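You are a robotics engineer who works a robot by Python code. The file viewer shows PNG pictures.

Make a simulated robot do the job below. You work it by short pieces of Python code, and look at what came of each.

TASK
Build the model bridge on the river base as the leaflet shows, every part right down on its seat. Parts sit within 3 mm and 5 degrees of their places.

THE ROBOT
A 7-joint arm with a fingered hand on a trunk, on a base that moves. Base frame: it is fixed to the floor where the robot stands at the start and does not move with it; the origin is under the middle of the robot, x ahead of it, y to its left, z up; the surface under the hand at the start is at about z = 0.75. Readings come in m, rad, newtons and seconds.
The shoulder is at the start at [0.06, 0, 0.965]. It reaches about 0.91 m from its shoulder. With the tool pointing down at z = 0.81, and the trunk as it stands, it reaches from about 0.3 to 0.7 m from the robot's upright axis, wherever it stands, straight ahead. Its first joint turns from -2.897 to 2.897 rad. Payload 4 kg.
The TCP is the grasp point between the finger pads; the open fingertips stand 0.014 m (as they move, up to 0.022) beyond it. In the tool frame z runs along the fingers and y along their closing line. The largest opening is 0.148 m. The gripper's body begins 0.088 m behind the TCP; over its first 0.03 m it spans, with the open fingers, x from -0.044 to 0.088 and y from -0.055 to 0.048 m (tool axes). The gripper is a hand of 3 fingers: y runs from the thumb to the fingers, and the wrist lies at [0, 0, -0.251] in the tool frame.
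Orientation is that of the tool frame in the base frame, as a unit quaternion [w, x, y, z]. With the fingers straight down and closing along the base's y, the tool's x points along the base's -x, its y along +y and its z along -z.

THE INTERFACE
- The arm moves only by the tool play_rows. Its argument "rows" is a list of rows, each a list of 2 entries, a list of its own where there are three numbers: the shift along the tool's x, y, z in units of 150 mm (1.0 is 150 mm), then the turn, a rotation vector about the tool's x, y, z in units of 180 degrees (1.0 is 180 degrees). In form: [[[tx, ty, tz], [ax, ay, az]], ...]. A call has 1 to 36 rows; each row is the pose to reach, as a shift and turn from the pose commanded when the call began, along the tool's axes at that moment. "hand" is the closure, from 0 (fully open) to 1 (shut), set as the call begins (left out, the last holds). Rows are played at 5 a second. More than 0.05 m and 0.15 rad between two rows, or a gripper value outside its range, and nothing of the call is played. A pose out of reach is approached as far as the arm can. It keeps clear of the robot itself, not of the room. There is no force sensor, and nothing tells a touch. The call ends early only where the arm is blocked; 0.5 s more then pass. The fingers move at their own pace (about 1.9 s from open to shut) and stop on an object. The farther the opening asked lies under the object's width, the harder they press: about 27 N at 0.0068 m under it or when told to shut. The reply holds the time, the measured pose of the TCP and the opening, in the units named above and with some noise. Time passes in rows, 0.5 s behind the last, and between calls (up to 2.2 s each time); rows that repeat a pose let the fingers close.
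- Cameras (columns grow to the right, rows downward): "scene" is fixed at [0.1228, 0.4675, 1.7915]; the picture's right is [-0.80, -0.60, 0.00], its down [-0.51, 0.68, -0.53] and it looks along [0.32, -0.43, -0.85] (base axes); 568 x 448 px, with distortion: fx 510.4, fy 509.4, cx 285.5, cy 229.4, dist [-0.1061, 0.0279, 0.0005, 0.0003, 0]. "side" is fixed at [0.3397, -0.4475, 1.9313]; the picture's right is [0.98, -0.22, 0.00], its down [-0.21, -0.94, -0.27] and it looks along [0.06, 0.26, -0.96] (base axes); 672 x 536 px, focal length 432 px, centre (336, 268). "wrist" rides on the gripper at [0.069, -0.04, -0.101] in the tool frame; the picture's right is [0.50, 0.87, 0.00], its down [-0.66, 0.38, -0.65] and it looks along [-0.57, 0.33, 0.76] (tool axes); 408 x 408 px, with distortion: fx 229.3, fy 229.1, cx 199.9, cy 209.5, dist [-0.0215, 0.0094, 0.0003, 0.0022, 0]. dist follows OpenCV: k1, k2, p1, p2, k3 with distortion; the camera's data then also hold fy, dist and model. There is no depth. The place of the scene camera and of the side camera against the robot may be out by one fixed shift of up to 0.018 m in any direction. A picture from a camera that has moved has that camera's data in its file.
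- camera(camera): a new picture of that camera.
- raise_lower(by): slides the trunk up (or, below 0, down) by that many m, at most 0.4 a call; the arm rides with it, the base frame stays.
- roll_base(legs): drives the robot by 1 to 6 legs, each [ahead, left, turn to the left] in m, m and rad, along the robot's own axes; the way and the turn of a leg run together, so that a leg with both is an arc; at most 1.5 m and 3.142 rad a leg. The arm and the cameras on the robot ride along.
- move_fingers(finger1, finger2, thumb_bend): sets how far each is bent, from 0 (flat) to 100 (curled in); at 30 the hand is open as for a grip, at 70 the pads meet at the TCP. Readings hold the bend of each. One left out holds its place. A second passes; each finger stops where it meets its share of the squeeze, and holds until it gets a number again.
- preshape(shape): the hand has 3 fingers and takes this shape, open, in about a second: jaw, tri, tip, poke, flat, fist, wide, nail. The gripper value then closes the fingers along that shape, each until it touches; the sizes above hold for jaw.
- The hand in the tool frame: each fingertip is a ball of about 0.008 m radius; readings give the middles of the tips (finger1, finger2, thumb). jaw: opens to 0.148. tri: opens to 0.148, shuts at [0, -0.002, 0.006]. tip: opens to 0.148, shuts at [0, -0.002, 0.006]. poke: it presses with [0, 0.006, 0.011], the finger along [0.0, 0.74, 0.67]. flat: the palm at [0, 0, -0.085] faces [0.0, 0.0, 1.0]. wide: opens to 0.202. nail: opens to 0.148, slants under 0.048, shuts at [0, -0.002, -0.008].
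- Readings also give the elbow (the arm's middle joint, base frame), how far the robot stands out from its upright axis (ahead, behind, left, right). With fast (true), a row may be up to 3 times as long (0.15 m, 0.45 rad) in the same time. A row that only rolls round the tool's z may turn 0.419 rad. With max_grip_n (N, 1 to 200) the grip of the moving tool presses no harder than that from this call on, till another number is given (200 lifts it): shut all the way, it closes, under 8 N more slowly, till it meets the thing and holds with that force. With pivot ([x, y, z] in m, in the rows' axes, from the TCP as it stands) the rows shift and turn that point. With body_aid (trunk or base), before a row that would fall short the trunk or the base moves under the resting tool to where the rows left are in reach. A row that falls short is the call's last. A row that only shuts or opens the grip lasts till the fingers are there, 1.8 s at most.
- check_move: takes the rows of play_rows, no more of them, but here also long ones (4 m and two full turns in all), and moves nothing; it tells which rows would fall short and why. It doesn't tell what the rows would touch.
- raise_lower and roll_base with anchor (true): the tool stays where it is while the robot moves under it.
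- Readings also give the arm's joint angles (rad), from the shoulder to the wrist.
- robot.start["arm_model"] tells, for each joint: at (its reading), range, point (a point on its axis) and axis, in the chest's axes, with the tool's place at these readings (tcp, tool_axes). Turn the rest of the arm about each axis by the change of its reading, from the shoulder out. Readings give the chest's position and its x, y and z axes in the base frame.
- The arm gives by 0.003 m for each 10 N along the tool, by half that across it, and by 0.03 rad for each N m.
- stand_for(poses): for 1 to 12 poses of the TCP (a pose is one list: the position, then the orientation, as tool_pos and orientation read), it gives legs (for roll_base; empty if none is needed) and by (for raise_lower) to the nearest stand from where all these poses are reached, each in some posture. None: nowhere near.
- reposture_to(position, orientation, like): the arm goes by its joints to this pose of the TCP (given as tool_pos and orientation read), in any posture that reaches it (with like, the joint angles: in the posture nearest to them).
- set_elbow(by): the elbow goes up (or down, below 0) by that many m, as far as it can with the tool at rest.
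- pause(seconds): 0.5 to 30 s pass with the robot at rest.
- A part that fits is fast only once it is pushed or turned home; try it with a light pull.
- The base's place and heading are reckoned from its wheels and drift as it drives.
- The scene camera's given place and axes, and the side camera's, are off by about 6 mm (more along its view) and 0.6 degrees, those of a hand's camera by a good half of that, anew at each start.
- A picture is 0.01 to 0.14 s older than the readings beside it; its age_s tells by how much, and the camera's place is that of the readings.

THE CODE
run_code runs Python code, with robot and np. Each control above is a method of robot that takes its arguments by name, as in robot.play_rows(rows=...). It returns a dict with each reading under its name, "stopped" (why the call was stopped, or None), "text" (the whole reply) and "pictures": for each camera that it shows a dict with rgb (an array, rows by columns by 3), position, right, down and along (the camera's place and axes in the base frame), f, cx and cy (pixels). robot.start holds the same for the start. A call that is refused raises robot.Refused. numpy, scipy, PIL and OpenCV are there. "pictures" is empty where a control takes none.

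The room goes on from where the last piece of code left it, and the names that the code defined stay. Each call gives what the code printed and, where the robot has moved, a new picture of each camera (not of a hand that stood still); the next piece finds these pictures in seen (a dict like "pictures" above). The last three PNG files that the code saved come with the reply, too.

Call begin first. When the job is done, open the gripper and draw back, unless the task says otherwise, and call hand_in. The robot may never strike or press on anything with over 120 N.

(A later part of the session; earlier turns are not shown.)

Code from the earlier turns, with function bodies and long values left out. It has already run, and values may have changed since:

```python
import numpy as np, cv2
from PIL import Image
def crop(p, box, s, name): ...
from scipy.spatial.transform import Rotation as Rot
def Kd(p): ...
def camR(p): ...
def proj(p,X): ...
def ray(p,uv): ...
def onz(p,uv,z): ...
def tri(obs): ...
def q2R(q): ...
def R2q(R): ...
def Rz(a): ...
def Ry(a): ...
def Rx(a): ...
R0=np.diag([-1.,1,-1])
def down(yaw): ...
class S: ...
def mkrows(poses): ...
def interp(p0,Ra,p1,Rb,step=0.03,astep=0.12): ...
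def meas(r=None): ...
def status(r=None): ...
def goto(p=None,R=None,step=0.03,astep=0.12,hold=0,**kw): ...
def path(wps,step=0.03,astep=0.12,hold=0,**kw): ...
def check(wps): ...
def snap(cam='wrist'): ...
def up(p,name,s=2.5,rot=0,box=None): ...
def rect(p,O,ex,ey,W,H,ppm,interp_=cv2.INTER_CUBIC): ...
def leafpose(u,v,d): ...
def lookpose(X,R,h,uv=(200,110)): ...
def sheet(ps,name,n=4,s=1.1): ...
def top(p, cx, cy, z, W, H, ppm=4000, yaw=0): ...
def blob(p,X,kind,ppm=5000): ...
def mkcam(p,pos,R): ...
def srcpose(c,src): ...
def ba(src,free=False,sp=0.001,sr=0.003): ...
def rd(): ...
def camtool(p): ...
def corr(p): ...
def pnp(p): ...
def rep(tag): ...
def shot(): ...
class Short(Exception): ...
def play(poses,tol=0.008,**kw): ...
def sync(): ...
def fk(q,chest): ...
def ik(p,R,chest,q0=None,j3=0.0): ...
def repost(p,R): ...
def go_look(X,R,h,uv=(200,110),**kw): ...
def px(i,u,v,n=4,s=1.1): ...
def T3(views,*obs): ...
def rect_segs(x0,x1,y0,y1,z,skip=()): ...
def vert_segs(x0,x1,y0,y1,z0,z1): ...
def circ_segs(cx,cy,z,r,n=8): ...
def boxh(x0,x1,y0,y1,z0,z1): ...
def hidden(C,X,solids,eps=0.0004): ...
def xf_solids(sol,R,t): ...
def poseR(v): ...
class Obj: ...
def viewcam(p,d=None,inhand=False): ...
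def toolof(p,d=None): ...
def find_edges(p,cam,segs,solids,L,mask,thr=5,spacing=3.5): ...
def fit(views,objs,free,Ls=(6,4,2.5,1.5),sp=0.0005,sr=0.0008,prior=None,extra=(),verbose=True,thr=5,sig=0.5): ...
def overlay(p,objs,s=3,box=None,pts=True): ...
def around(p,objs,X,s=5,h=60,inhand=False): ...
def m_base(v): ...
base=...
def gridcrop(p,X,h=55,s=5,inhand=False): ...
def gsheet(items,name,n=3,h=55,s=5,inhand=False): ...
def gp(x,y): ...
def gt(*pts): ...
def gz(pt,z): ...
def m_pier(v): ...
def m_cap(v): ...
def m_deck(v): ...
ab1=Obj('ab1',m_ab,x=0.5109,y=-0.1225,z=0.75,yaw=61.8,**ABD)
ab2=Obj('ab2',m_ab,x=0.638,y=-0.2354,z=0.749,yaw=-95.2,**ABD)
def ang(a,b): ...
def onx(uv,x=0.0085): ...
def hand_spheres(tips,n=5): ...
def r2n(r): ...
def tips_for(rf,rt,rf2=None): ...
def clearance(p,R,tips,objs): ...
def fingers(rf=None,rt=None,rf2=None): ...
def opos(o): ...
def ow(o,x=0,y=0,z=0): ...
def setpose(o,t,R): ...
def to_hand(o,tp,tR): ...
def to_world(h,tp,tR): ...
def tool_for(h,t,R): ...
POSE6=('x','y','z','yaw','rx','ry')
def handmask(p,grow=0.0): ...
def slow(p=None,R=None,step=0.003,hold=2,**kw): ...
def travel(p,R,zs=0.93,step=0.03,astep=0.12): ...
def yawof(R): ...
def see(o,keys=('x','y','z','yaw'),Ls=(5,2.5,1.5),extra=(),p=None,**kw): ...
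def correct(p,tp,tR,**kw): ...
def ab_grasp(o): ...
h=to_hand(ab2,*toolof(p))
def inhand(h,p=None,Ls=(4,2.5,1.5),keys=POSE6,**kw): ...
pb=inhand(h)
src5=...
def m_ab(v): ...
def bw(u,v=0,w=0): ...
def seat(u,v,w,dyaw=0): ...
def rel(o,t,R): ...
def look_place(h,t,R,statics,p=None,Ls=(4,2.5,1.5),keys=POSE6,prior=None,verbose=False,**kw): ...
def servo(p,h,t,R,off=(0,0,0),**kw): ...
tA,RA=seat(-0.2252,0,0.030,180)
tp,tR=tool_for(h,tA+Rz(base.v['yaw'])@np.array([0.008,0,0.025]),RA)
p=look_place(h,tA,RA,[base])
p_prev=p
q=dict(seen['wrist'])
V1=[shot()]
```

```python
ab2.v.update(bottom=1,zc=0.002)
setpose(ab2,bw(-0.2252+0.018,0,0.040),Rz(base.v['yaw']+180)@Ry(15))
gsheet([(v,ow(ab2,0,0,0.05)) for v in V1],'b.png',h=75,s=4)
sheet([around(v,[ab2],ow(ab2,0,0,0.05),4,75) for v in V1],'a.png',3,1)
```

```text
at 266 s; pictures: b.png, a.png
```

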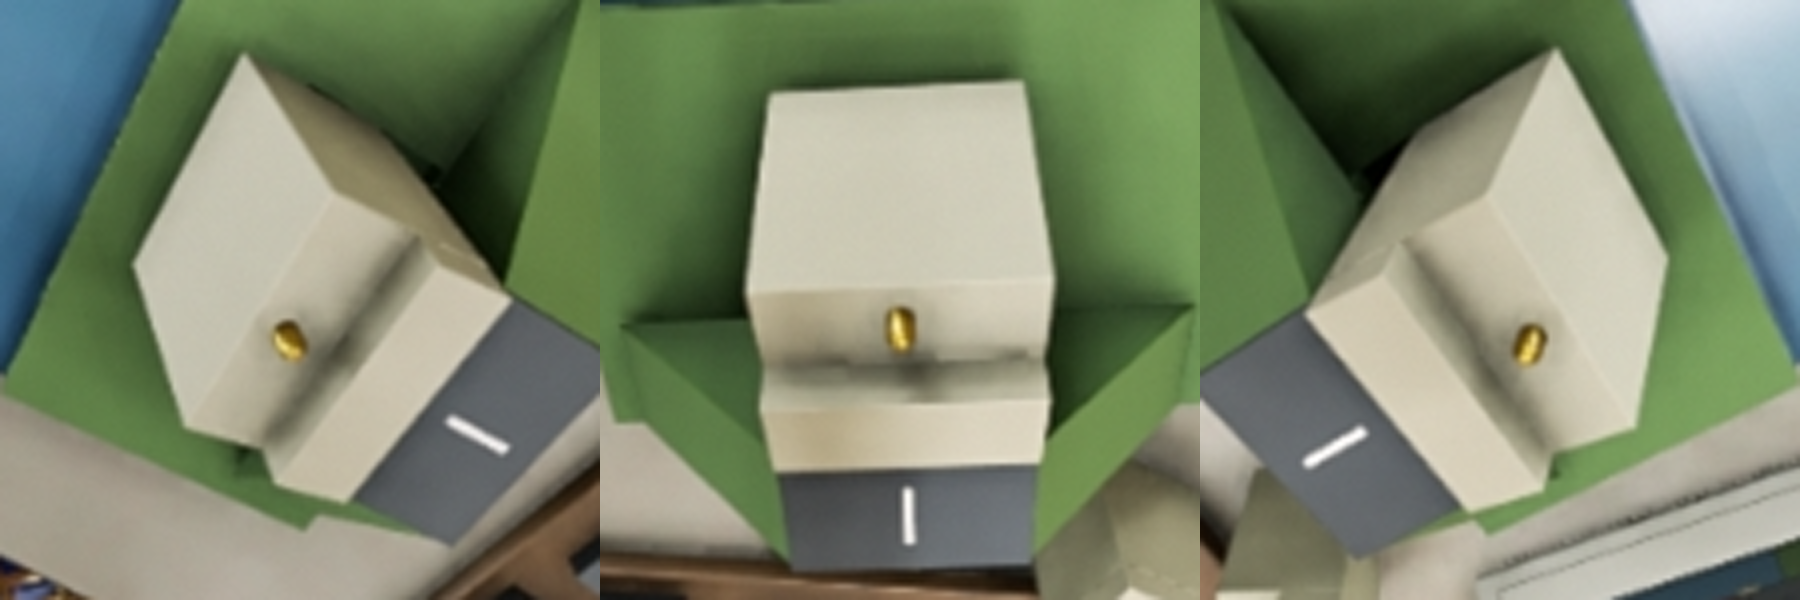

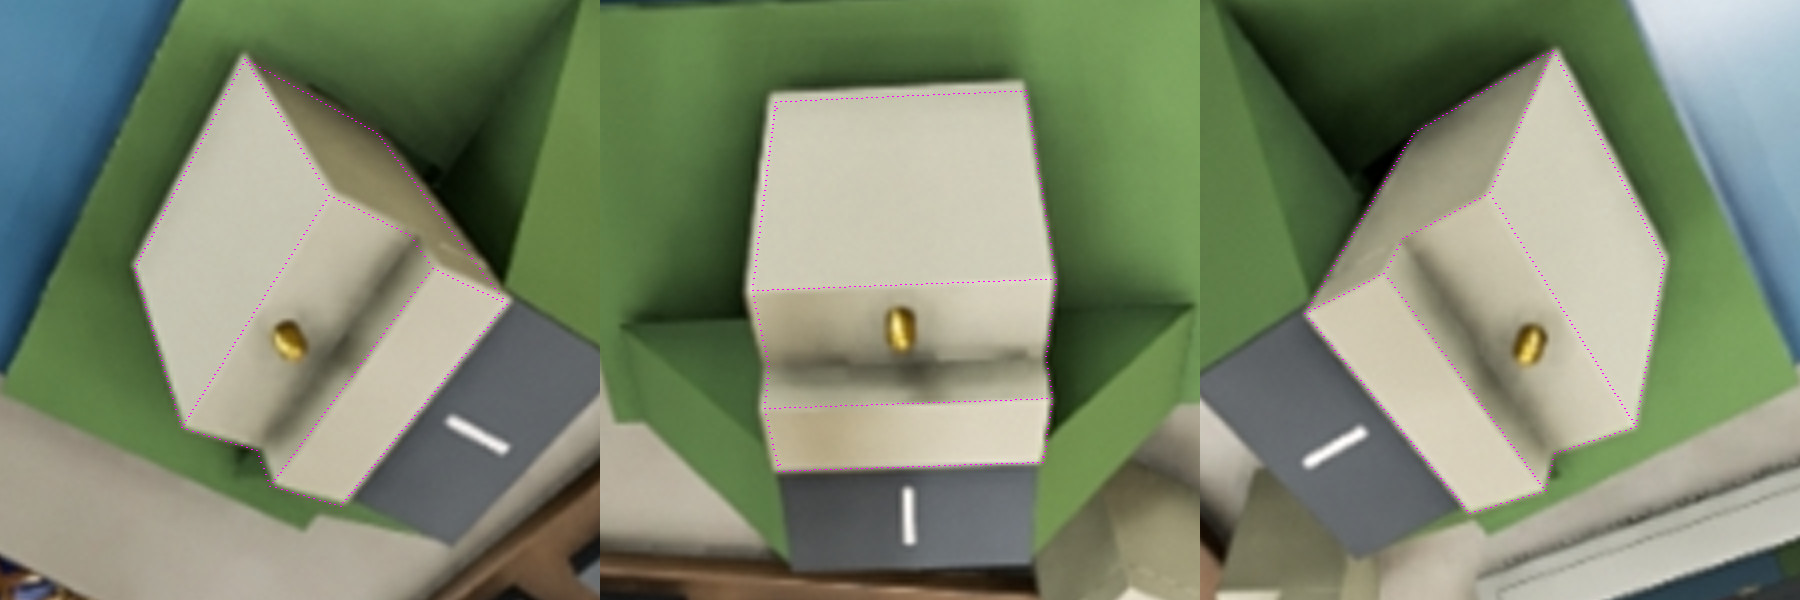

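```python
fit(V1,[ab2,base],[(ab2,k) for k in POSE6+('zc',)]+[(base,k) for k in('x','y','yaw')],Ls=(4,2.5,1.5))
print(rel(ab2,*seat(-0.2252,0,0.030,180)))
src6=r'''
class Lost(Exception): pass
def quality(p,o,others=()):
    cam=viewcam(p,p.get('d'),o.inhand); segs,sol=o.geo()
    for oo in others:
        g=oo.geo()[1]
        if oo.inhand==o.inhand: sol=sol+g
        else:
            tp,tR=toolof(p,p.get('d')); Rw=tR@R0
            sol=sol+(xf_solids(g,Rw,tp) if oo.inhand else xf_solids(g,Rw.T,-Rw.T@tp))
    m=None if p.get('fixed') else handmask(p,0.001)
    blank=dict(p); blank['rgb']=np.random.RandomState(0).randint(0,255,p['rgb'].shape).astype(np.uint8)
    n=find_edges(blank,cam,segs,sol,2.5,m,thr=-1); e=find_edges(p,cam,segs,sol,2.5,m,thr=3)
    if n is None or e is None: return 0.0
    I,Tt,uv,nm,w=e; X=segs[I,0]+(segs[I,1]-segs[I,0])*Tt[:,None]
    r=np.abs(((proj(cam,X)-uv)*nm).sum(1)); return float((r<0.6).sum()/max(1,len(n[0])))
def guard(h,old,p,others=(),qmin=0.5,dmax=0.0025,amax=2.5):
    o=Obj('o',h.model,**old); q=quality(p,h,others)
    dd=np.linalg.norm(opos(h)-opos(o)); da=np.degrees(np.linalg.norm(Rot.from_matrix(poseR(h.v)@poseR(o.v).T).as_rotvec()))
    print(f'  fit quality {q:.2f} shift {dd*1000:.1f} mm {da:.1f} deg')
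    if q<qmin or dd>dmax or da>amax: guard.p=p; raise Lost()
def held(h,**kw):
    old=dict(h.v); p=inhand(h); guard(h,old,p,**kw); return p
def lp(h,t,R,statics,qmin=0.5,dmax=0.0025,amax=2.5,**kw):
    old=dict(h.v); p=look_place(h,t,R,statics,**kw); guard(h,old,p,statics,qmin,dmax,amax); return p
'''
open('lib_guard.py','w').write(src6); exec(src6)
print([quality(v,ab2,[base]) for v in V1],quality(p_prev,h))
for tilt in (0,5,10,15):
  for zl in (0.058,0.054,0.050):
    # tool leans by 'tilt' towards the hill; pinch points at local (x,+-,zl)
    gR=Rz(base.v['yaw']+180)@Ry(tilt)@down(-90)
    c=ow(ab2,0.0,0,zl); gp_=c-gR@np.array([0,0.020,0.006])
    # thumb contact radius
    Ra=poseR(ab2.v); n=Ra[:,0]; rt=((gp_+gR@[0,0,0.006]-opos(ab2))@n+0.028)/(gR[:,1]@n)
    zt=(gp_+gR@[0,-rt,0.006]-opos(ab2))@Ra[:,2]
    print(tilt,zl,'rt',round(rt*1000,1),'thumb z',round(zt*1000,1),clearance(gp_,gR,tips_for(0.05,0.018),[base,ab2]),clearance(gp_,gR,tips_for(0.041,rt),[base,ab2]))
```

```text
edges 1006 rms 0.165 | ab2.x=428.73(0.32) ab2.y=17.02(0.34) ab2.z=791.29(0.14) ab2.yaw=-87.67(0.11) ab2.rx=0.02(0.11) ab2.ry=15.88(0.15) ab2.zc=0.96(0.32) base.x=421.50(0.34) base.y=222.63(0.31) base.yaw=92.04(0.04)
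(array([19.4677,  0.0777, 11.2878]), array([  0.0175, -15.8806,   0.2918]))
[0.8169014084507042, 0.8384615384615385, 0.8482758620689655] 0.1513157894736842
0 0.058 rt 9.1 thumb z 50.0 {'base': np.float64(8.1), 'ab2': np.float64(6.0)} {'base': np.float64(8.0), 'ab2': np.float64(-1.8)}
0 0.054 rt 9.1 thumb z 46.0 {'base': np.float64(7.4), 'ab2': np.float64(6.0)} {'base': np.float64(9.1), 'ab2': np.float64(-1.8)}
0 0.05 rt 9.1 thumb z 42.0 {'base': np.float64(8.4), 'ab2': np.float64(6.0)} {'base': np.float64(9.0), 'ab2': np.float64(-1.8)}
5 0.058 rt 8.5 thumb z 52.6 {'base': np.float64(7.3), 'ab2': np.float64(6.0)} {'base': np.float64(6.8), 'ab2': np.float64(-1.8)}
5 0.054 rt 8.5 thumb z 48.6 {'base': np.float64(6.3), 'ab2': np.float64(6.0)} {'base': np.float64(7.7), 'ab2': np.float64(-1.8)}
5 0.05 rt 8.5 thumb z 44.6 {'base': np.float64(7.4), 'ab2': np.float64(6.0)} {'base': np.float64(7.6), 'ab2': np.float64(-1.8)}
10 0.058 rt 8.1 thumb z 55.1 {'base': np.float64(6.7), 'ab2': np.float64(6.0)} {'base': np.float64(6.3), 'ab2': np.float64(-1.8)}
10 0.054 rt 8.1 thumb z 51.1 {'base': np.float64(5.3), 'ab2': np.float64(6.0)} {'base': np.float64(6.4), 'ab2': np.float64(-1.8)}
10 0.05 rt 8.1 thumb z 47.1 {'base': np.float64(6.3), 'ab2': np.float64(6.0)} {'base': np.float64(7.0), 'ab2': np.float64(-1.8)}
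15 0.058 rt 8.0 thumb z 57.6 {'base': np.float64(6.1), 'ab2': np.float64(6.0)} {'base': np.float64(5.7), 'ab2': np.float64(-1.8)}
15 0.054 rt 8.0 thumb z 53.6 {'base': np.float64(4.7), 'ab2': np.float64(6.0)} {'base': np.float64(5.2), 'ab2': np.float64(-1.8)}
15 0.05 rt 8.0 thumb z 49.6 {'base': np.float64(5.4), 'ab2': np.float64(6.0)} {'base': np.float64(6.3), 'ab2': np.float64(-1.8)}
at 266 s; pictures: none, as the robot has not moved
```

```python
def ab_grasp2(o,tilt=0,zl=0.056):
    gR=poseR(o.v)@Ry(tilt)@down(-90); return ow(o,0.001,0,zl)-gR@np.array([0,0.020,0.006]),gR
gp_,gR=ab_grasp2(ab2,-2)
travel(gp_+[0,0,0.06],down(-178),zs=0.92); fingers(0.051,0.019)
slow(gp_+[0,0,0.035],gR,step=0.005)
p=shot(); fit([p],[ab2,base],[],Ls=(3,1.5),sp=0.002,sr=0.002) if False else None
def loc(objs,p=None,Ls=(4,2.5,1.5),**kw):
    p=p or shot(); o=objs[0]
    fit([p],objs,[(o,'x')],Ls=Ls,sp=0.002,sr=0.002,prior={'x':1e-7},verbose=False,**kw)
    print('loc d',(p['d'][:3]*1000).round(1),np.degrees(p['d'][3:]).round(2),'q',round(quality(p,o,objs[1:]),2)); return p
p=loc([ab2,base],p); correct(p,gp_,gR)
p=loc([ab2,base]); h=to_hand(ab2,*toolof(p,p['d'])); print({k:round(float(h.v[k]),4) for k in POSE6})
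print(clearance(*toolof(p,p['d']),p['tips'],[base,ab2]))
Image.fromarray(overlay(p,[ab2,base],3)).save('a.png')
```

```text
fingers r mm [51.5 51.8 19.2] z [6.6 6.1 6.6] bend [46.0, 46.0, 65.0] w 0.0485 []
loc d [-0.1 -0.5 -1. ] [-0.09 -0.06  0.03] q 0.85
correct mm [  0.7   1.7 -34.3] deg [0.1  0.19 0.41]
loc d [ 0.9 -0.5 -0.4] [-0.05 -0.06 -0.03] q 0.91
{'x': 0.0001, 'y': 0.0169, 'z': -0.062, 'yaw': 89.8446, 'rx': -0.1605, 'ry': 2.1266}
{'base': np.float64(4.6), 'ab2': np.float64(7.1)}
at 277 s; pictures: scene, wrist, side, a.png
```

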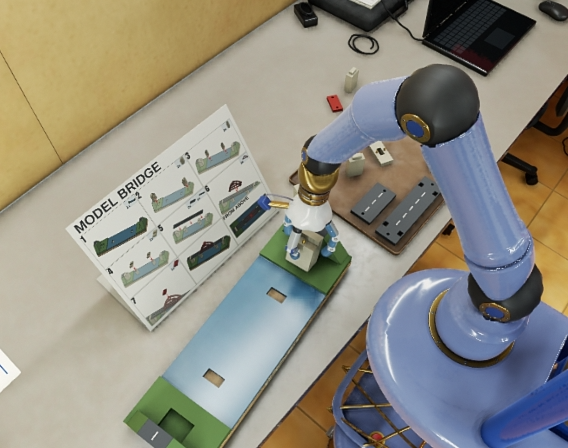

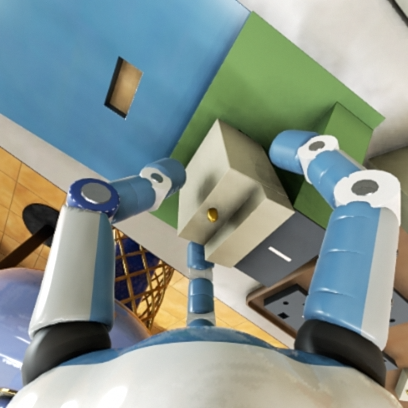

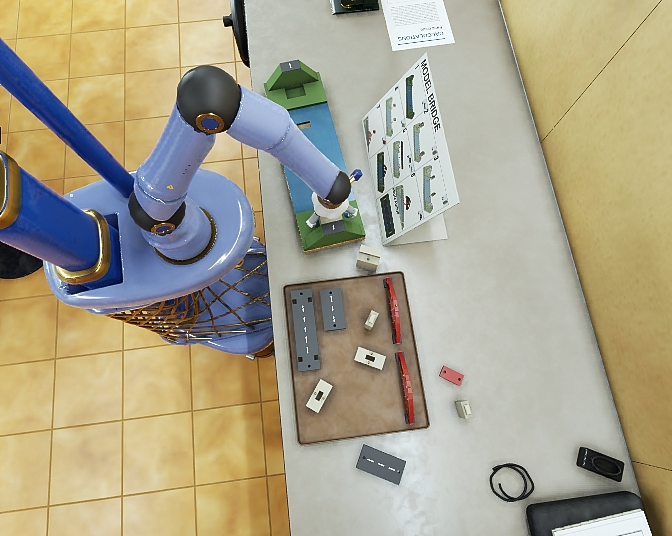

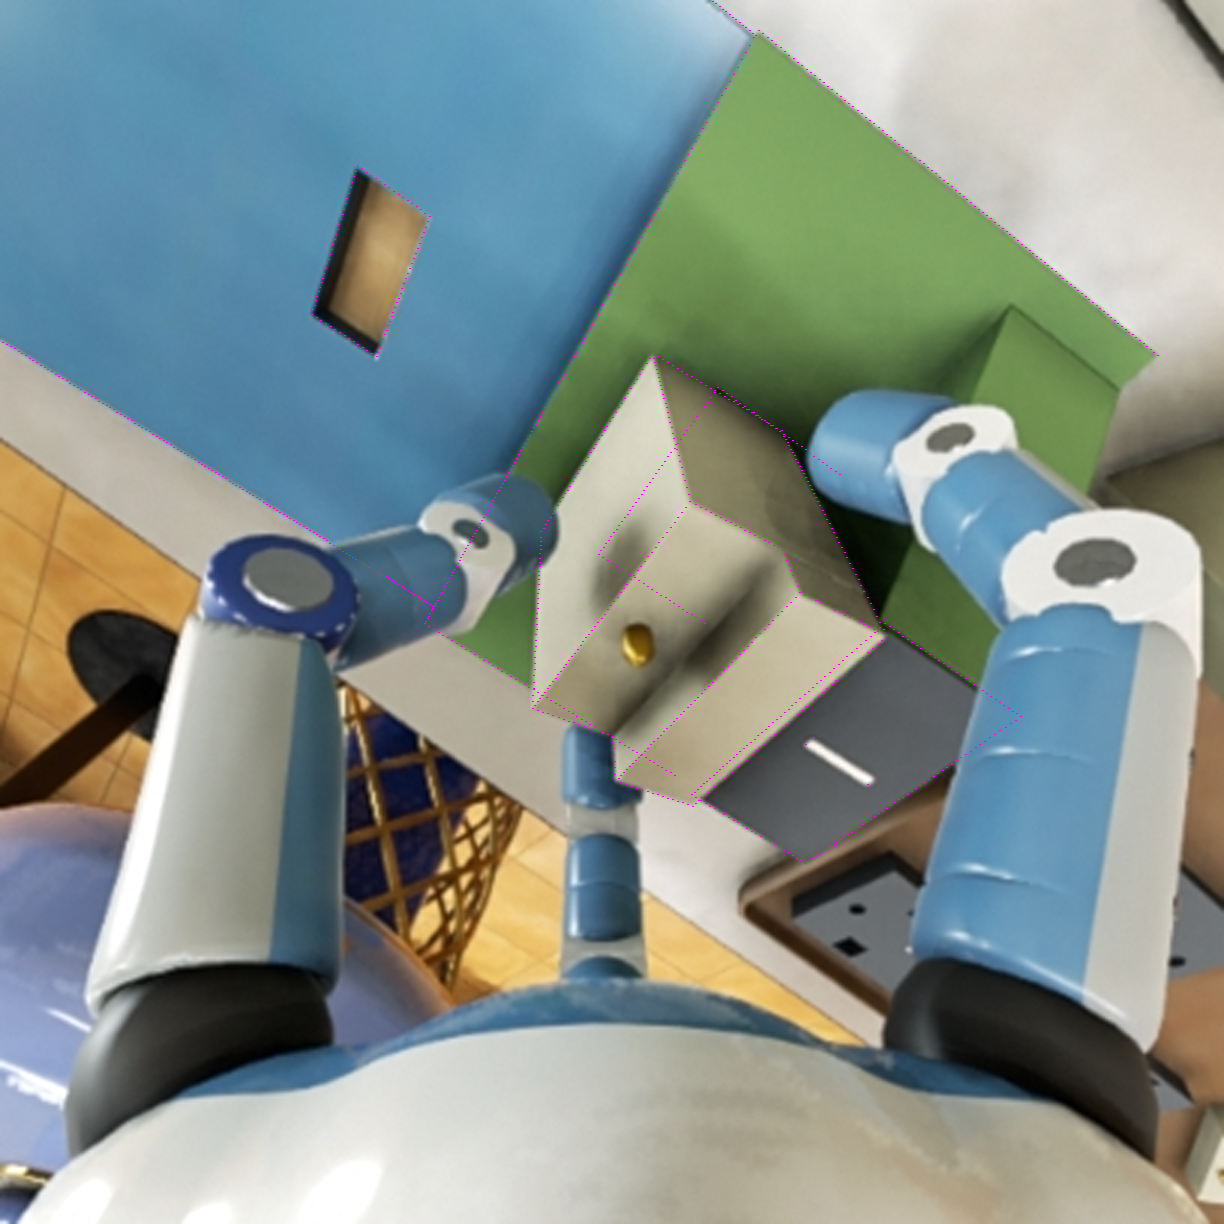

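```python
fingers(0.043,0.010); pa=inhand(h)
fingers(0.030,0.007); pb=inhand(h); print(S.last['fingertips'])
rd(); rd(); print(S.last['fingertips'])
slow(S.p+Rz(base.v['yaw'])@[0.002,0,0.006]); pc=inhand(h); print(S.last['fingertips'])
for k in range(3):
    S.last=robot.pause(seconds=3); pc=inhand(h)
sheet([overlay(x,[h],3,(70,70,340,300)) for x in(pb,pc)],'a.png',2,1)
```

```text
fingers r mm [43.8 44.1 12.9] z [6.  5.6 6.3] bend [51.0, 51.0, 68.0] w 0.0358 []
edges 151 rms 0.164 | ab2H.x=0.16(0.22) ab2H.y=16.87(0.11) ab2H.z=-62.16(0.16) ab2H.yaw=89.64(0.14) ab2H.rx=-0.19(0.15) ab2H.ry=2.23(0.11)
fingers r mm [38.4 38.8  5.5] z [7.8 8.3 4.7] bend [53.0, 53.0, 69.0] w 0.0272 []
edges 145 rms 0.199 | ab2H.x=-0.41(0.26) ab2H.y=17.25(0.12) ab2H.z=-62.05(0.17) ab2H.yaw=89.39(0.16) ab2H.rx=0.04(0.17) ab2H.ry=2.08(0.11)
[[0.034, 0.0179, 0.0078], [-0.0347, 0.0173, 0.0083], [0.0002, -0.0055, 0.0047]]
[[0.034, 0.0179, 0.0078], [-0.0347, 0.0173, 0.0083], [0.0002, -0.0055, 0.0047]]
edges 144 rms 0.162 | ab2H.x=-0.33(0.13) ab2H.y=12.97(0.11) ab2H.z=-62.49(0.16) ab2H.yaw=89.56(0.13) ab2H.rx=-0.28(0.10) ab2H.ry=7.73(0.11)
[[0.034, 0.0179, 0.0078], [-0.0347, 0.0173, 0.0083], [-0.0003, -0.0047, 0.0031]]
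edges 143 rms 0.168 | ab2H.x=-0.32(0.14) ab2H.y=12.87(0.11) ab2H.z=-62.50(0.16) ab2H.yaw=89.52(0.13) ab2H.rx=-0.27(0.10) ab2H.ry=7.91(0.11)
edges 144 rms 0.164 | ab2H.x=-0.34(0.14) ab2H.y=12.89(0.11) ab2H.z=-62.49(0.16) ab2H.yaw=89.53(0.13) ab2H.rx=-0.26(0.11) ab2H.ry=7.89(0.11)
edges 144 rms 0.168 | ab2H.x=-0.32(0.14) ab2H.y=12.91(0.11) ab2H.z=-62.49(0.16) ab2H.yaw=89.52(0.13) ab2H.rx=-0.28(0.11) ab2H.ry=7.90(0.11)
at 291 s; pictures: scene, wrist, side, a.png
```

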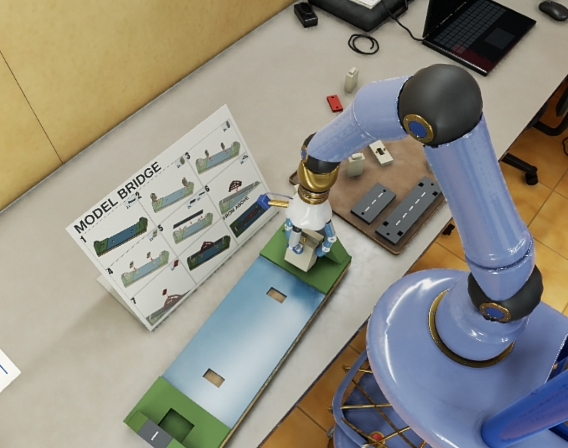

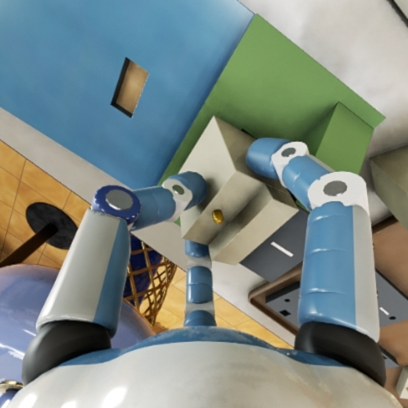

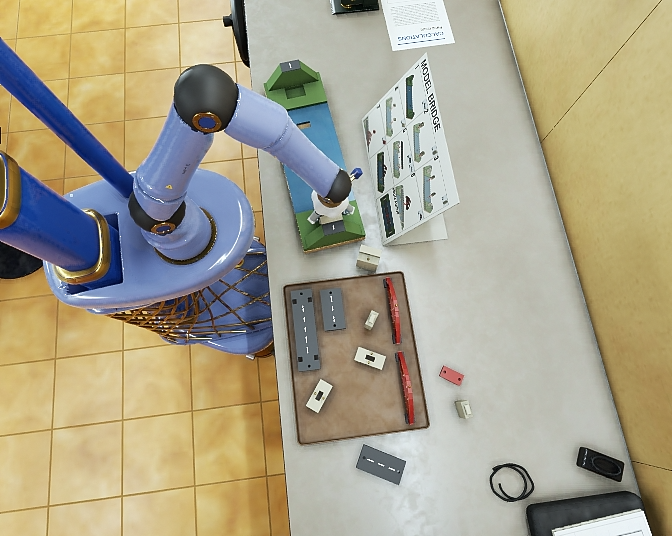

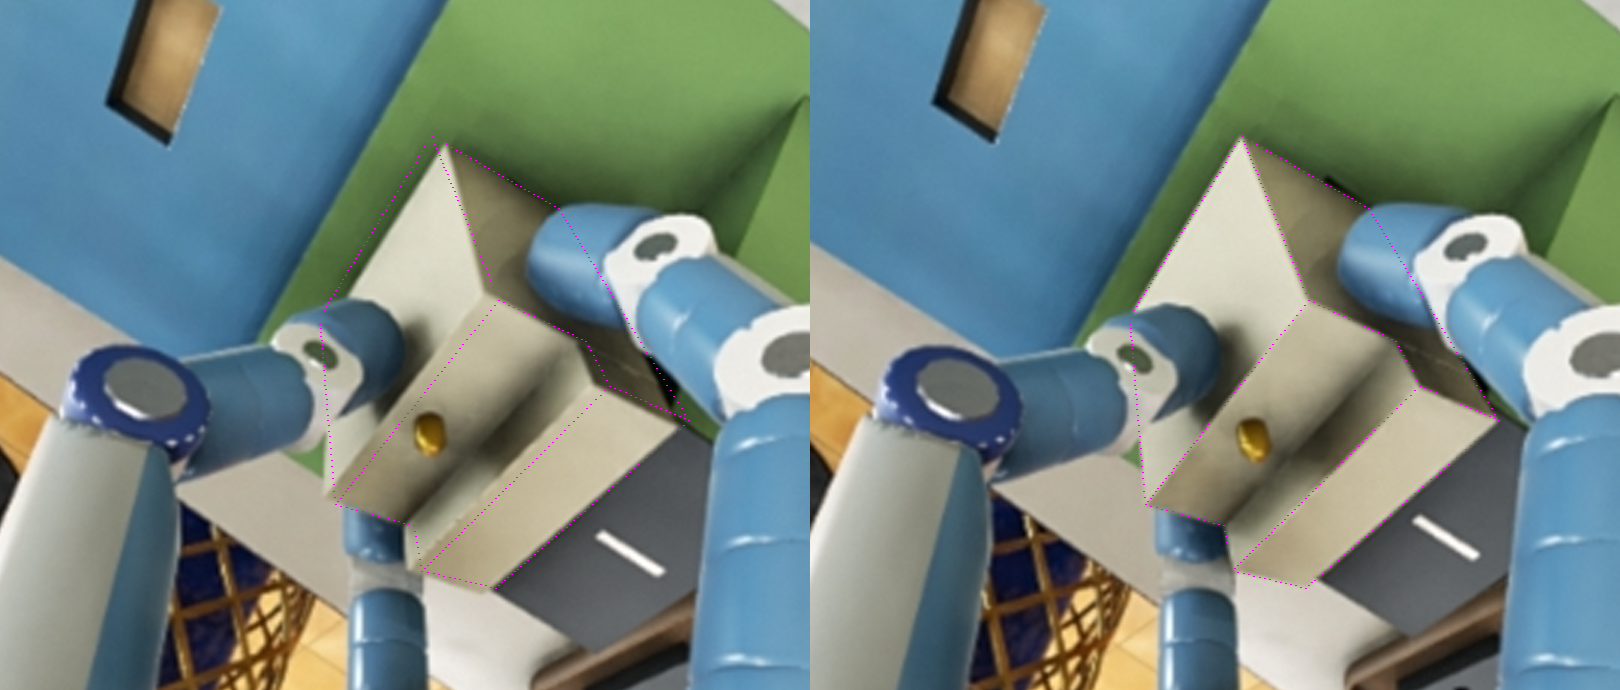

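```python
p=lp(h,tA,RA,[base])
Rb=Rz(base.v['yaw'])
cp,cR=toolof(p,p['d']); o=to_world(h,cp,cR); bias=S.p-cp; Rbias=S.R@cR.T
t1=opos(o)+Rb@[0.005,0,0.012]; R1=poseR(o.v)
t2=tA+Rb@[0.008,0,0.022]
wps=[]
for tt,RR in interp(opos(o),R1,t1,R1,0.003)+interp(t1,R1,t2,RA,0.003,0.03):
    a,b=tool_for(h,tt,RR); wps.append((a+bias,Rbias@b))
    C=np.array([[x,y,z] for x in(-0.02,0.02) for y in(-0.029,0.029) for z in(0,0.08)])@RR.T+tt; L_=(C-opos(base))@Rb
    print(round((L_[:,0].min()+0.2465)*1000,1),round((L_[:,2].min()-0.0402)*1000,1),end=' | ')
play(wps+[wps[-1]]*2)
p=lp(h,tA,RA,[base],dmax=0.004,amax=4)
Image.fromarray(overlay(p,[h,base],3)).save('a.png')
```

```text
part-seat u,v,w mm [25.68  0.17 17.42] rot [  0.51 -22.05  -0.18] | inhand [ -0.3  12.9 -62.5] [89.54 -0.27  7.89] | d [-0.  -0.7  0.1] cmd-true [1.1 2.  1.1]
  fit quality 0.92 shift 0.0 mm 0.0 deg
-0.6 1.8 | 0.4 4.2 | 1.4 6.6 | 2.4 9.0 | 3.4 11.4 | 3.6 11.4 | 3.9 11.5 | 4.2 11.5 | 4.6 11.5 | 5.0 11.5 | 5.4 11.5 | 5.9 11.6 | 6.4 11.6 | 6.9 11.6 | 7.5 11.7 | 8.1 11.7 | 8.7 11.8 | 9.3 11.8 | part-seat u,v,w mm [ 9.19 -0.87 22.73] rot [-0.22 -1.5  -0.01] | inhand [ -0.5  11.5 -62.3] [89.75 -0.24  9.51] | d [ 1.  -0.8 -0.9] cmd-true [0.5 2.1 0.3]
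  fit quality 0.94 shift 1.4 mm 1.6 deg
at 295 s; pictures: scene, wrist, side, a.png
```

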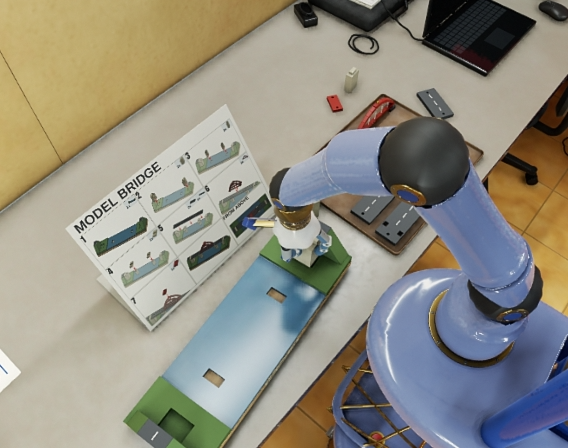

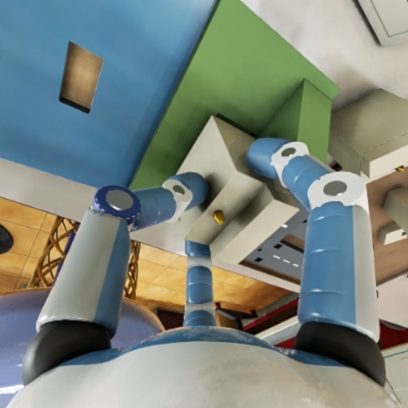

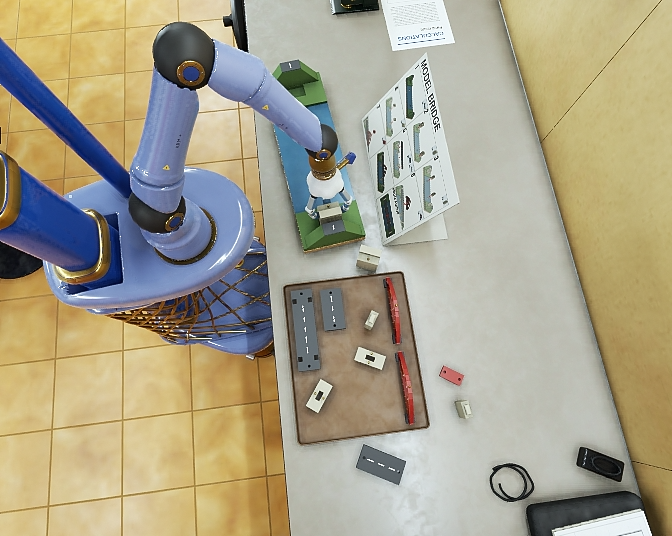

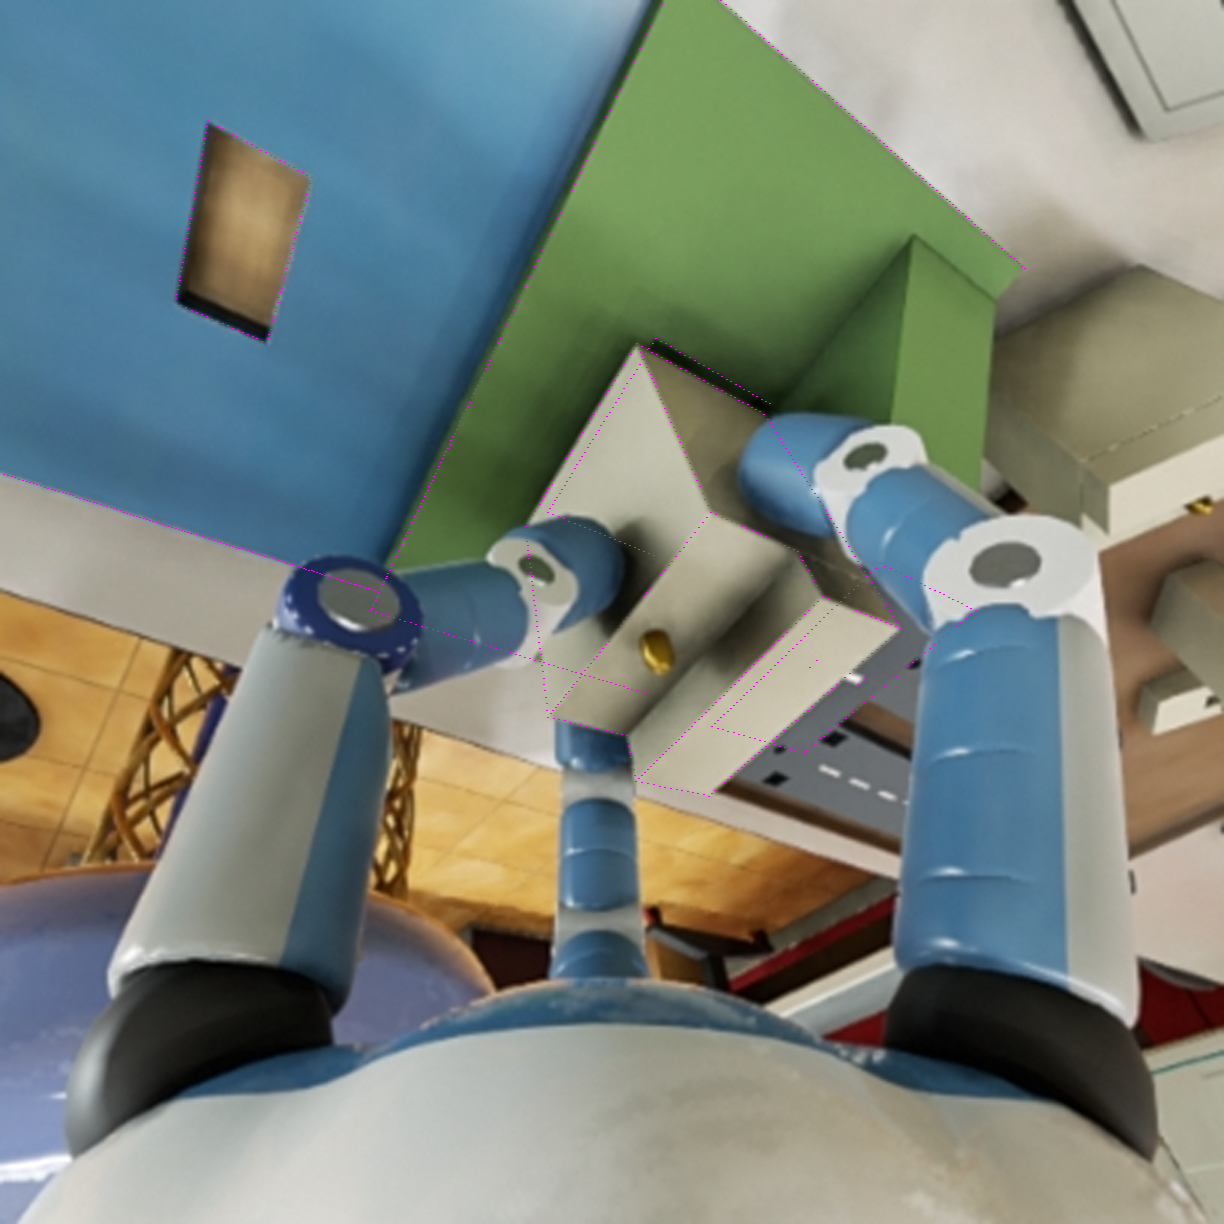

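```python
for off in [(0.002,0,0.015),(0.0003,0,0.013),(0.0002,0,0.012)]:
    servo(p,h,tA,RA,off,step=0.002); p=lp(h,tA,RA,[base])
d,a=p['rel']
if np.abs(d[:2]).max()<0.7:
    for w_ in (0.009,0.006):
        servo(p,h,tA,RA,(0,0,w_),step=0.001); p=lp(h,tA,RA,[base])
Image.fromarray(overlay(p,[h],4,(100,60,330,290))).save('a.png')
```

```text
correct mm [-0.4 -5.6 -8.3] deg [-1.51  0.16  0.01]
part-seat u,v,w mm [ 3.15  0.73 13.9 ] rot [ 0.34 -0.18 -0.03] | inhand [ -0.4  11.4 -62.3] [89.71 -0.3   9.61] | d [ 0.5 -1.4 -0.4] cmd-true [0.9 1.1 1.4]
  fit quality 0.94 shift 0.1 mm 0.1 deg
correct mm [ 0.5 -2.6 -1. ] deg [-0.17 -0.34  0.03]
part-seat u,v,w mm [-0.31  0.54 12.92] rot [ 0.09  0.06 -0.04] | inhand [ -0.4  11.3 -62.3] [89.72 -0.28  9.72] | d [ 0.   0.2 -0.2] cmd-true [1.3 1.7 1.5]
  fit quality 0.96 shift 0.1 mm 0.1 deg
correct mm [ 0.4  0.5 -0.9] deg [ 0.06 -0.09  0.04]
part-seat u,v,w mm [-0.24  0.42 12.33] rot [ 0.07  0.06 -0.02] | inhand [ -0.4  11.3 -62.3] [89.73 -0.28  9.73] | d [-0.   0.1 -0.3] cmd-true [1.6 2.  1.2]
  fit quality 0.95 shift 0.0 mm 0.0 deg
correct mm [ 0.3  0.2 -3.3] deg [ 0.06 -0.07  0.02]
part-seat u,v,w mm [-0.17 -0.67  9.3 ] rot [ 0.08  0.27 -0.05] | inhand [  0.1  11.9 -62.3] [89.44 -0.5   9.39] | d [ 0.2 -0.5 -1.3] cmd-true [0.7 1.7 1. ]
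  fit quality 0.92 shift 0.8 mm 0.5 deg
correct mm [-0.8 -0.1 -3.2] deg [ 0.27 -0.07  0.05]
part-seat u,v,w mm [ 0.4  -0.39  5.26] rot [-0.23 -0.85 -0.16] | inhand [ -0.3  10.9 -62.3] [89.29 -0.25 10.54] | d [ 1.1 -1.1  0.1] cmd-true [0.6 1.9 1.7]
  fit quality 0.97 shift 1.1 mm 1.2 deg
at 302 s; pictures: scene, wrist, side, a.png
```

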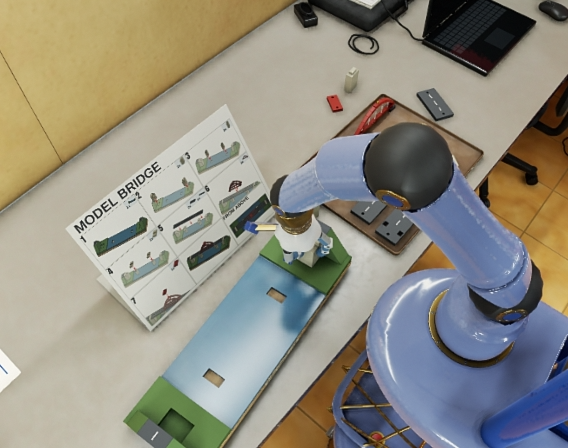

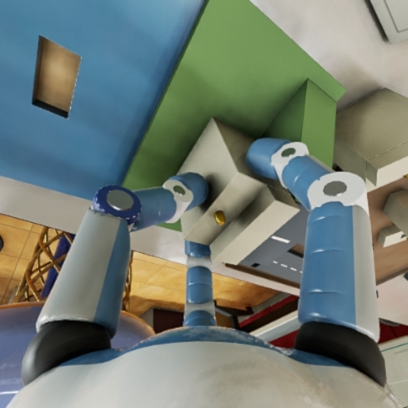

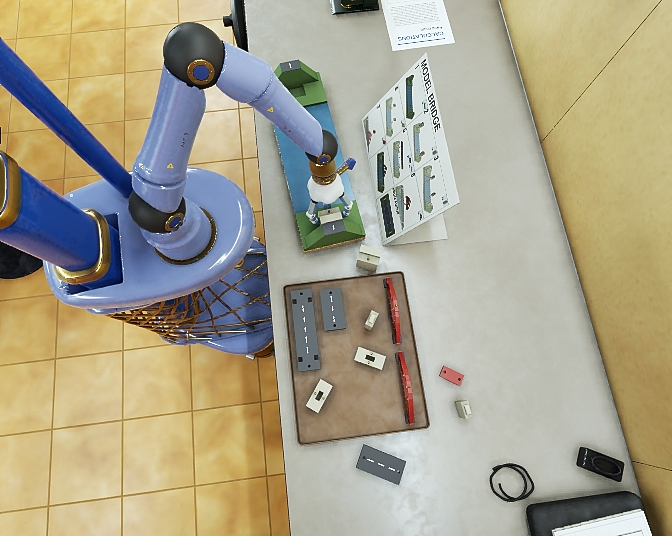

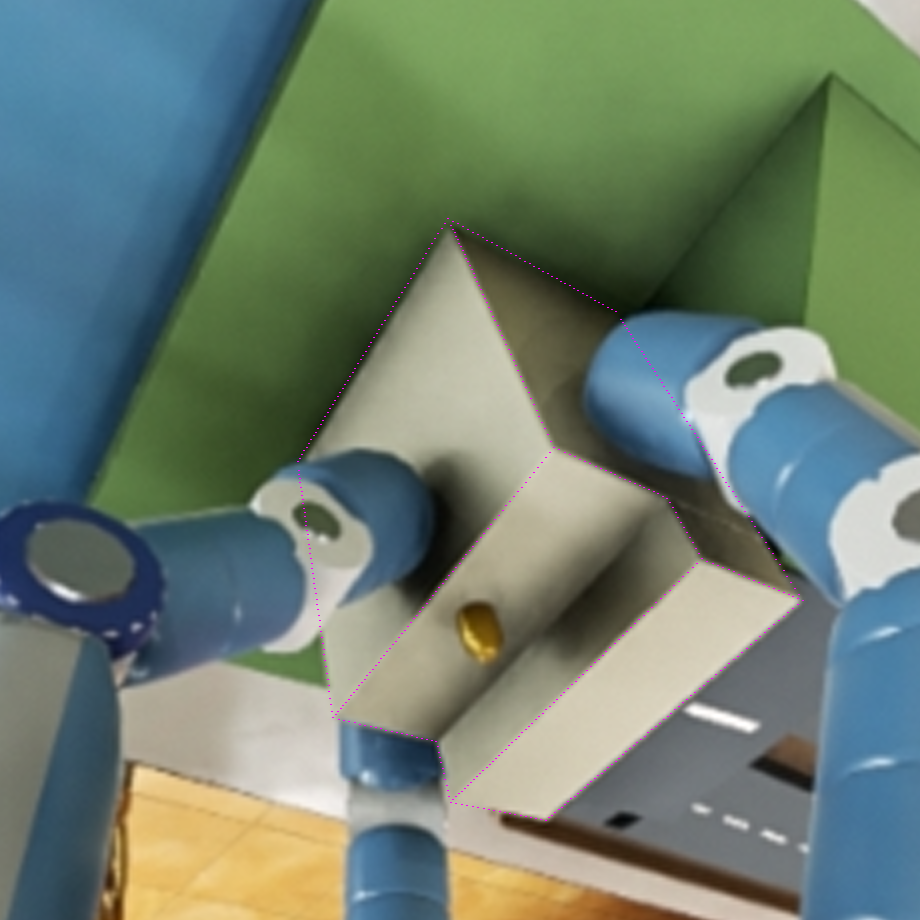

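```python
h.v['bottom']=0
for k in range(4):
    slow(S.p+[0,0,-0.002],step=0.001); p=lp(h,tA,RA,[base])
    if p['rel'][0][2]<0.4: break
slow(S.p+[0,0,-0.001],step=0.001); p=lp(h,tA,RA,[base])
```

```text
part-seat u,v,w mm [ 0.41 -0.32  3.44] rot [-0.2  -0.78 -0.2 ] | inhand [ -0.3  11.  -62.4] [89.28 -0.28 10.47] | d [ 1.4 -0.5 -0.1] cmd-true [0.6 1.8 1.5]
  fit quality 0.97 shift 0.1 mm 0.1 deg
part-seat u,v,w mm [-0.21 -0.54  1.72] rot [ 0.   -0.49 -0.12] | inhand [ -0.1  11.1 -62.3] [89.38 -0.43 10.2 ] | d [ 0.3 -0.9  0.5] cmd-true [0.1 2.3 1.3]
  fit quality 0.98 shift 0.2 mm 0.3 deg
part-seat u,v,w mm [-0.22 -0.33 -0.31] rot [-0.08 -0.49 -0.22] | inhand [ -0.2  11.1 -62.4] [89.3  -0.41 10.25] | d [0.9 0.7 0.9] cmd-true [0.5 2.2 1.3]
  fit quality 0.98 shift 0.1 mm 0.1 deg
part-seat u,v,w mm [-0.31 -0.23 -0.51] rot [ 0.16  0.12 -0.25] | inhand [  0.   11.6 -62.2] [89.31 -0.61  9.73] | d [ 0.6 -0.2 -0.2] cmd-true [0.4 1.8 0.8]
  fit quality 0.97 shift 0.6 mm 0.6 deg
at 305 s; pictures: scene, wrist, side
```

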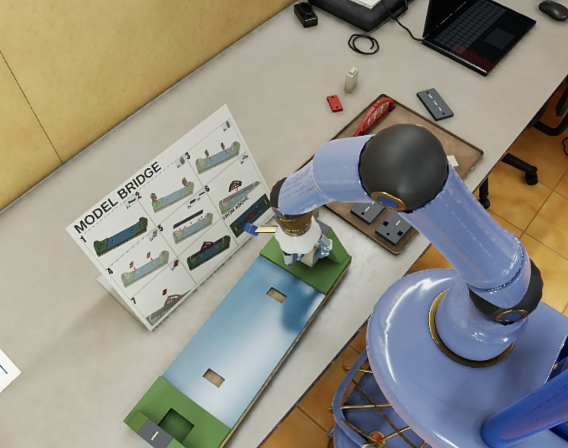

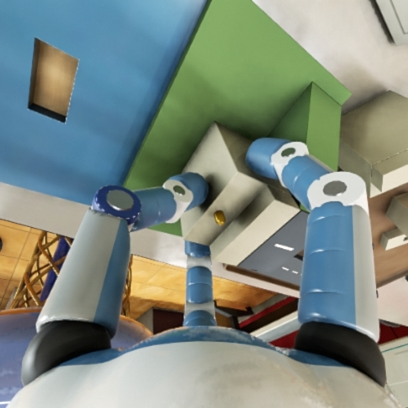

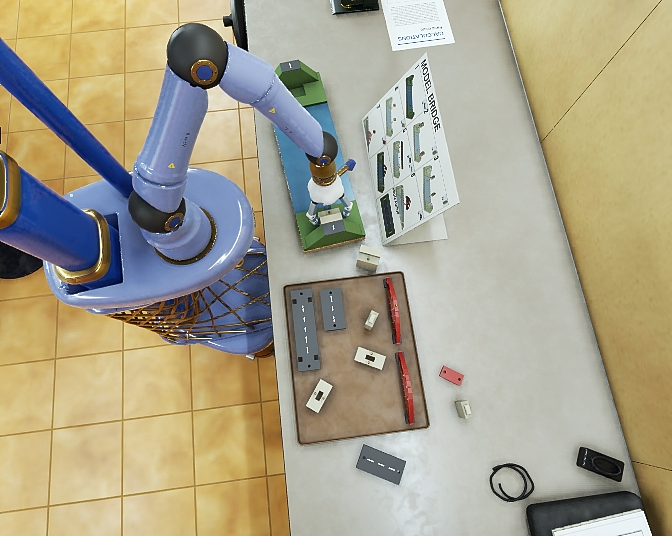

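```python
slow(S.p+[0,0,-0.002],step=0.001); p=lp(h,tA,RA,[base])
slow(S.p+[0,0,0.002],step=0.001)
fingers(0.049,0.017)
setpose(ab2,tA,RA); ab2.v['bottom']=0
slow(S.p+Rb@[0.002,0,0.04],step=0.005); goto(S.p+[0,0,0.02],down(-178)); fingers(0.075,0.075)
V1=[shot(),go_look((0.43,0.0,0.84),down(-100),0.91,uv=(200,150))]
fit(V1,[ab2,base],[(ab2,k) for k in POSE6],Ls=(3,1.5),sp=0.001); print(rel(ab2,tA,RA),[quality(v,ab2,[base]) for v in V1])
sheet([overlay(v,[ab2,base],2) for v in V1],'a.png',2,1)
```

```text
part-seat u,v,w mm [-0.28 -0.23 -0.58] rot [ 0.22  0.16 -0.21] | inhand [  0.1  11.9 -61.9] [89.37 -0.66  9.72] | d [ 0.7 -0.2 -0.3] cmd-true [ 0.3  1.5 -0.8]
  fit quality 0.97 shift 0.4 mm 0.1 deg
fingers r mm [51.2 50.2 16.8] z [5.9 6.3 5.3] bend [47.0, 47.0, 64.0] w 0.0462 []
fingers r mm [76.1 77.6 77. ] z [5.7 7.  5.7] bend [33.0, 33.0, 33.0] w 0.1177 []
edges 701 rms 0.211 | ab2.x=429.55(0.19) ab2.y=-2.75(0.25) ab2.z=779.41(0.20) ab2.yaw=-88.02(0.14) ab2.rx=-0.02(0.16) ab2.ry=-0.14(0.21)
(array([-0.3108, -0.2711, -0.5899]), array([ 0.0244,  0.1427, -0.0612])) [0.8706896551724138, 0.8672566371681416]
at 316 s; pictures: scene, wrist, side, a.png
```

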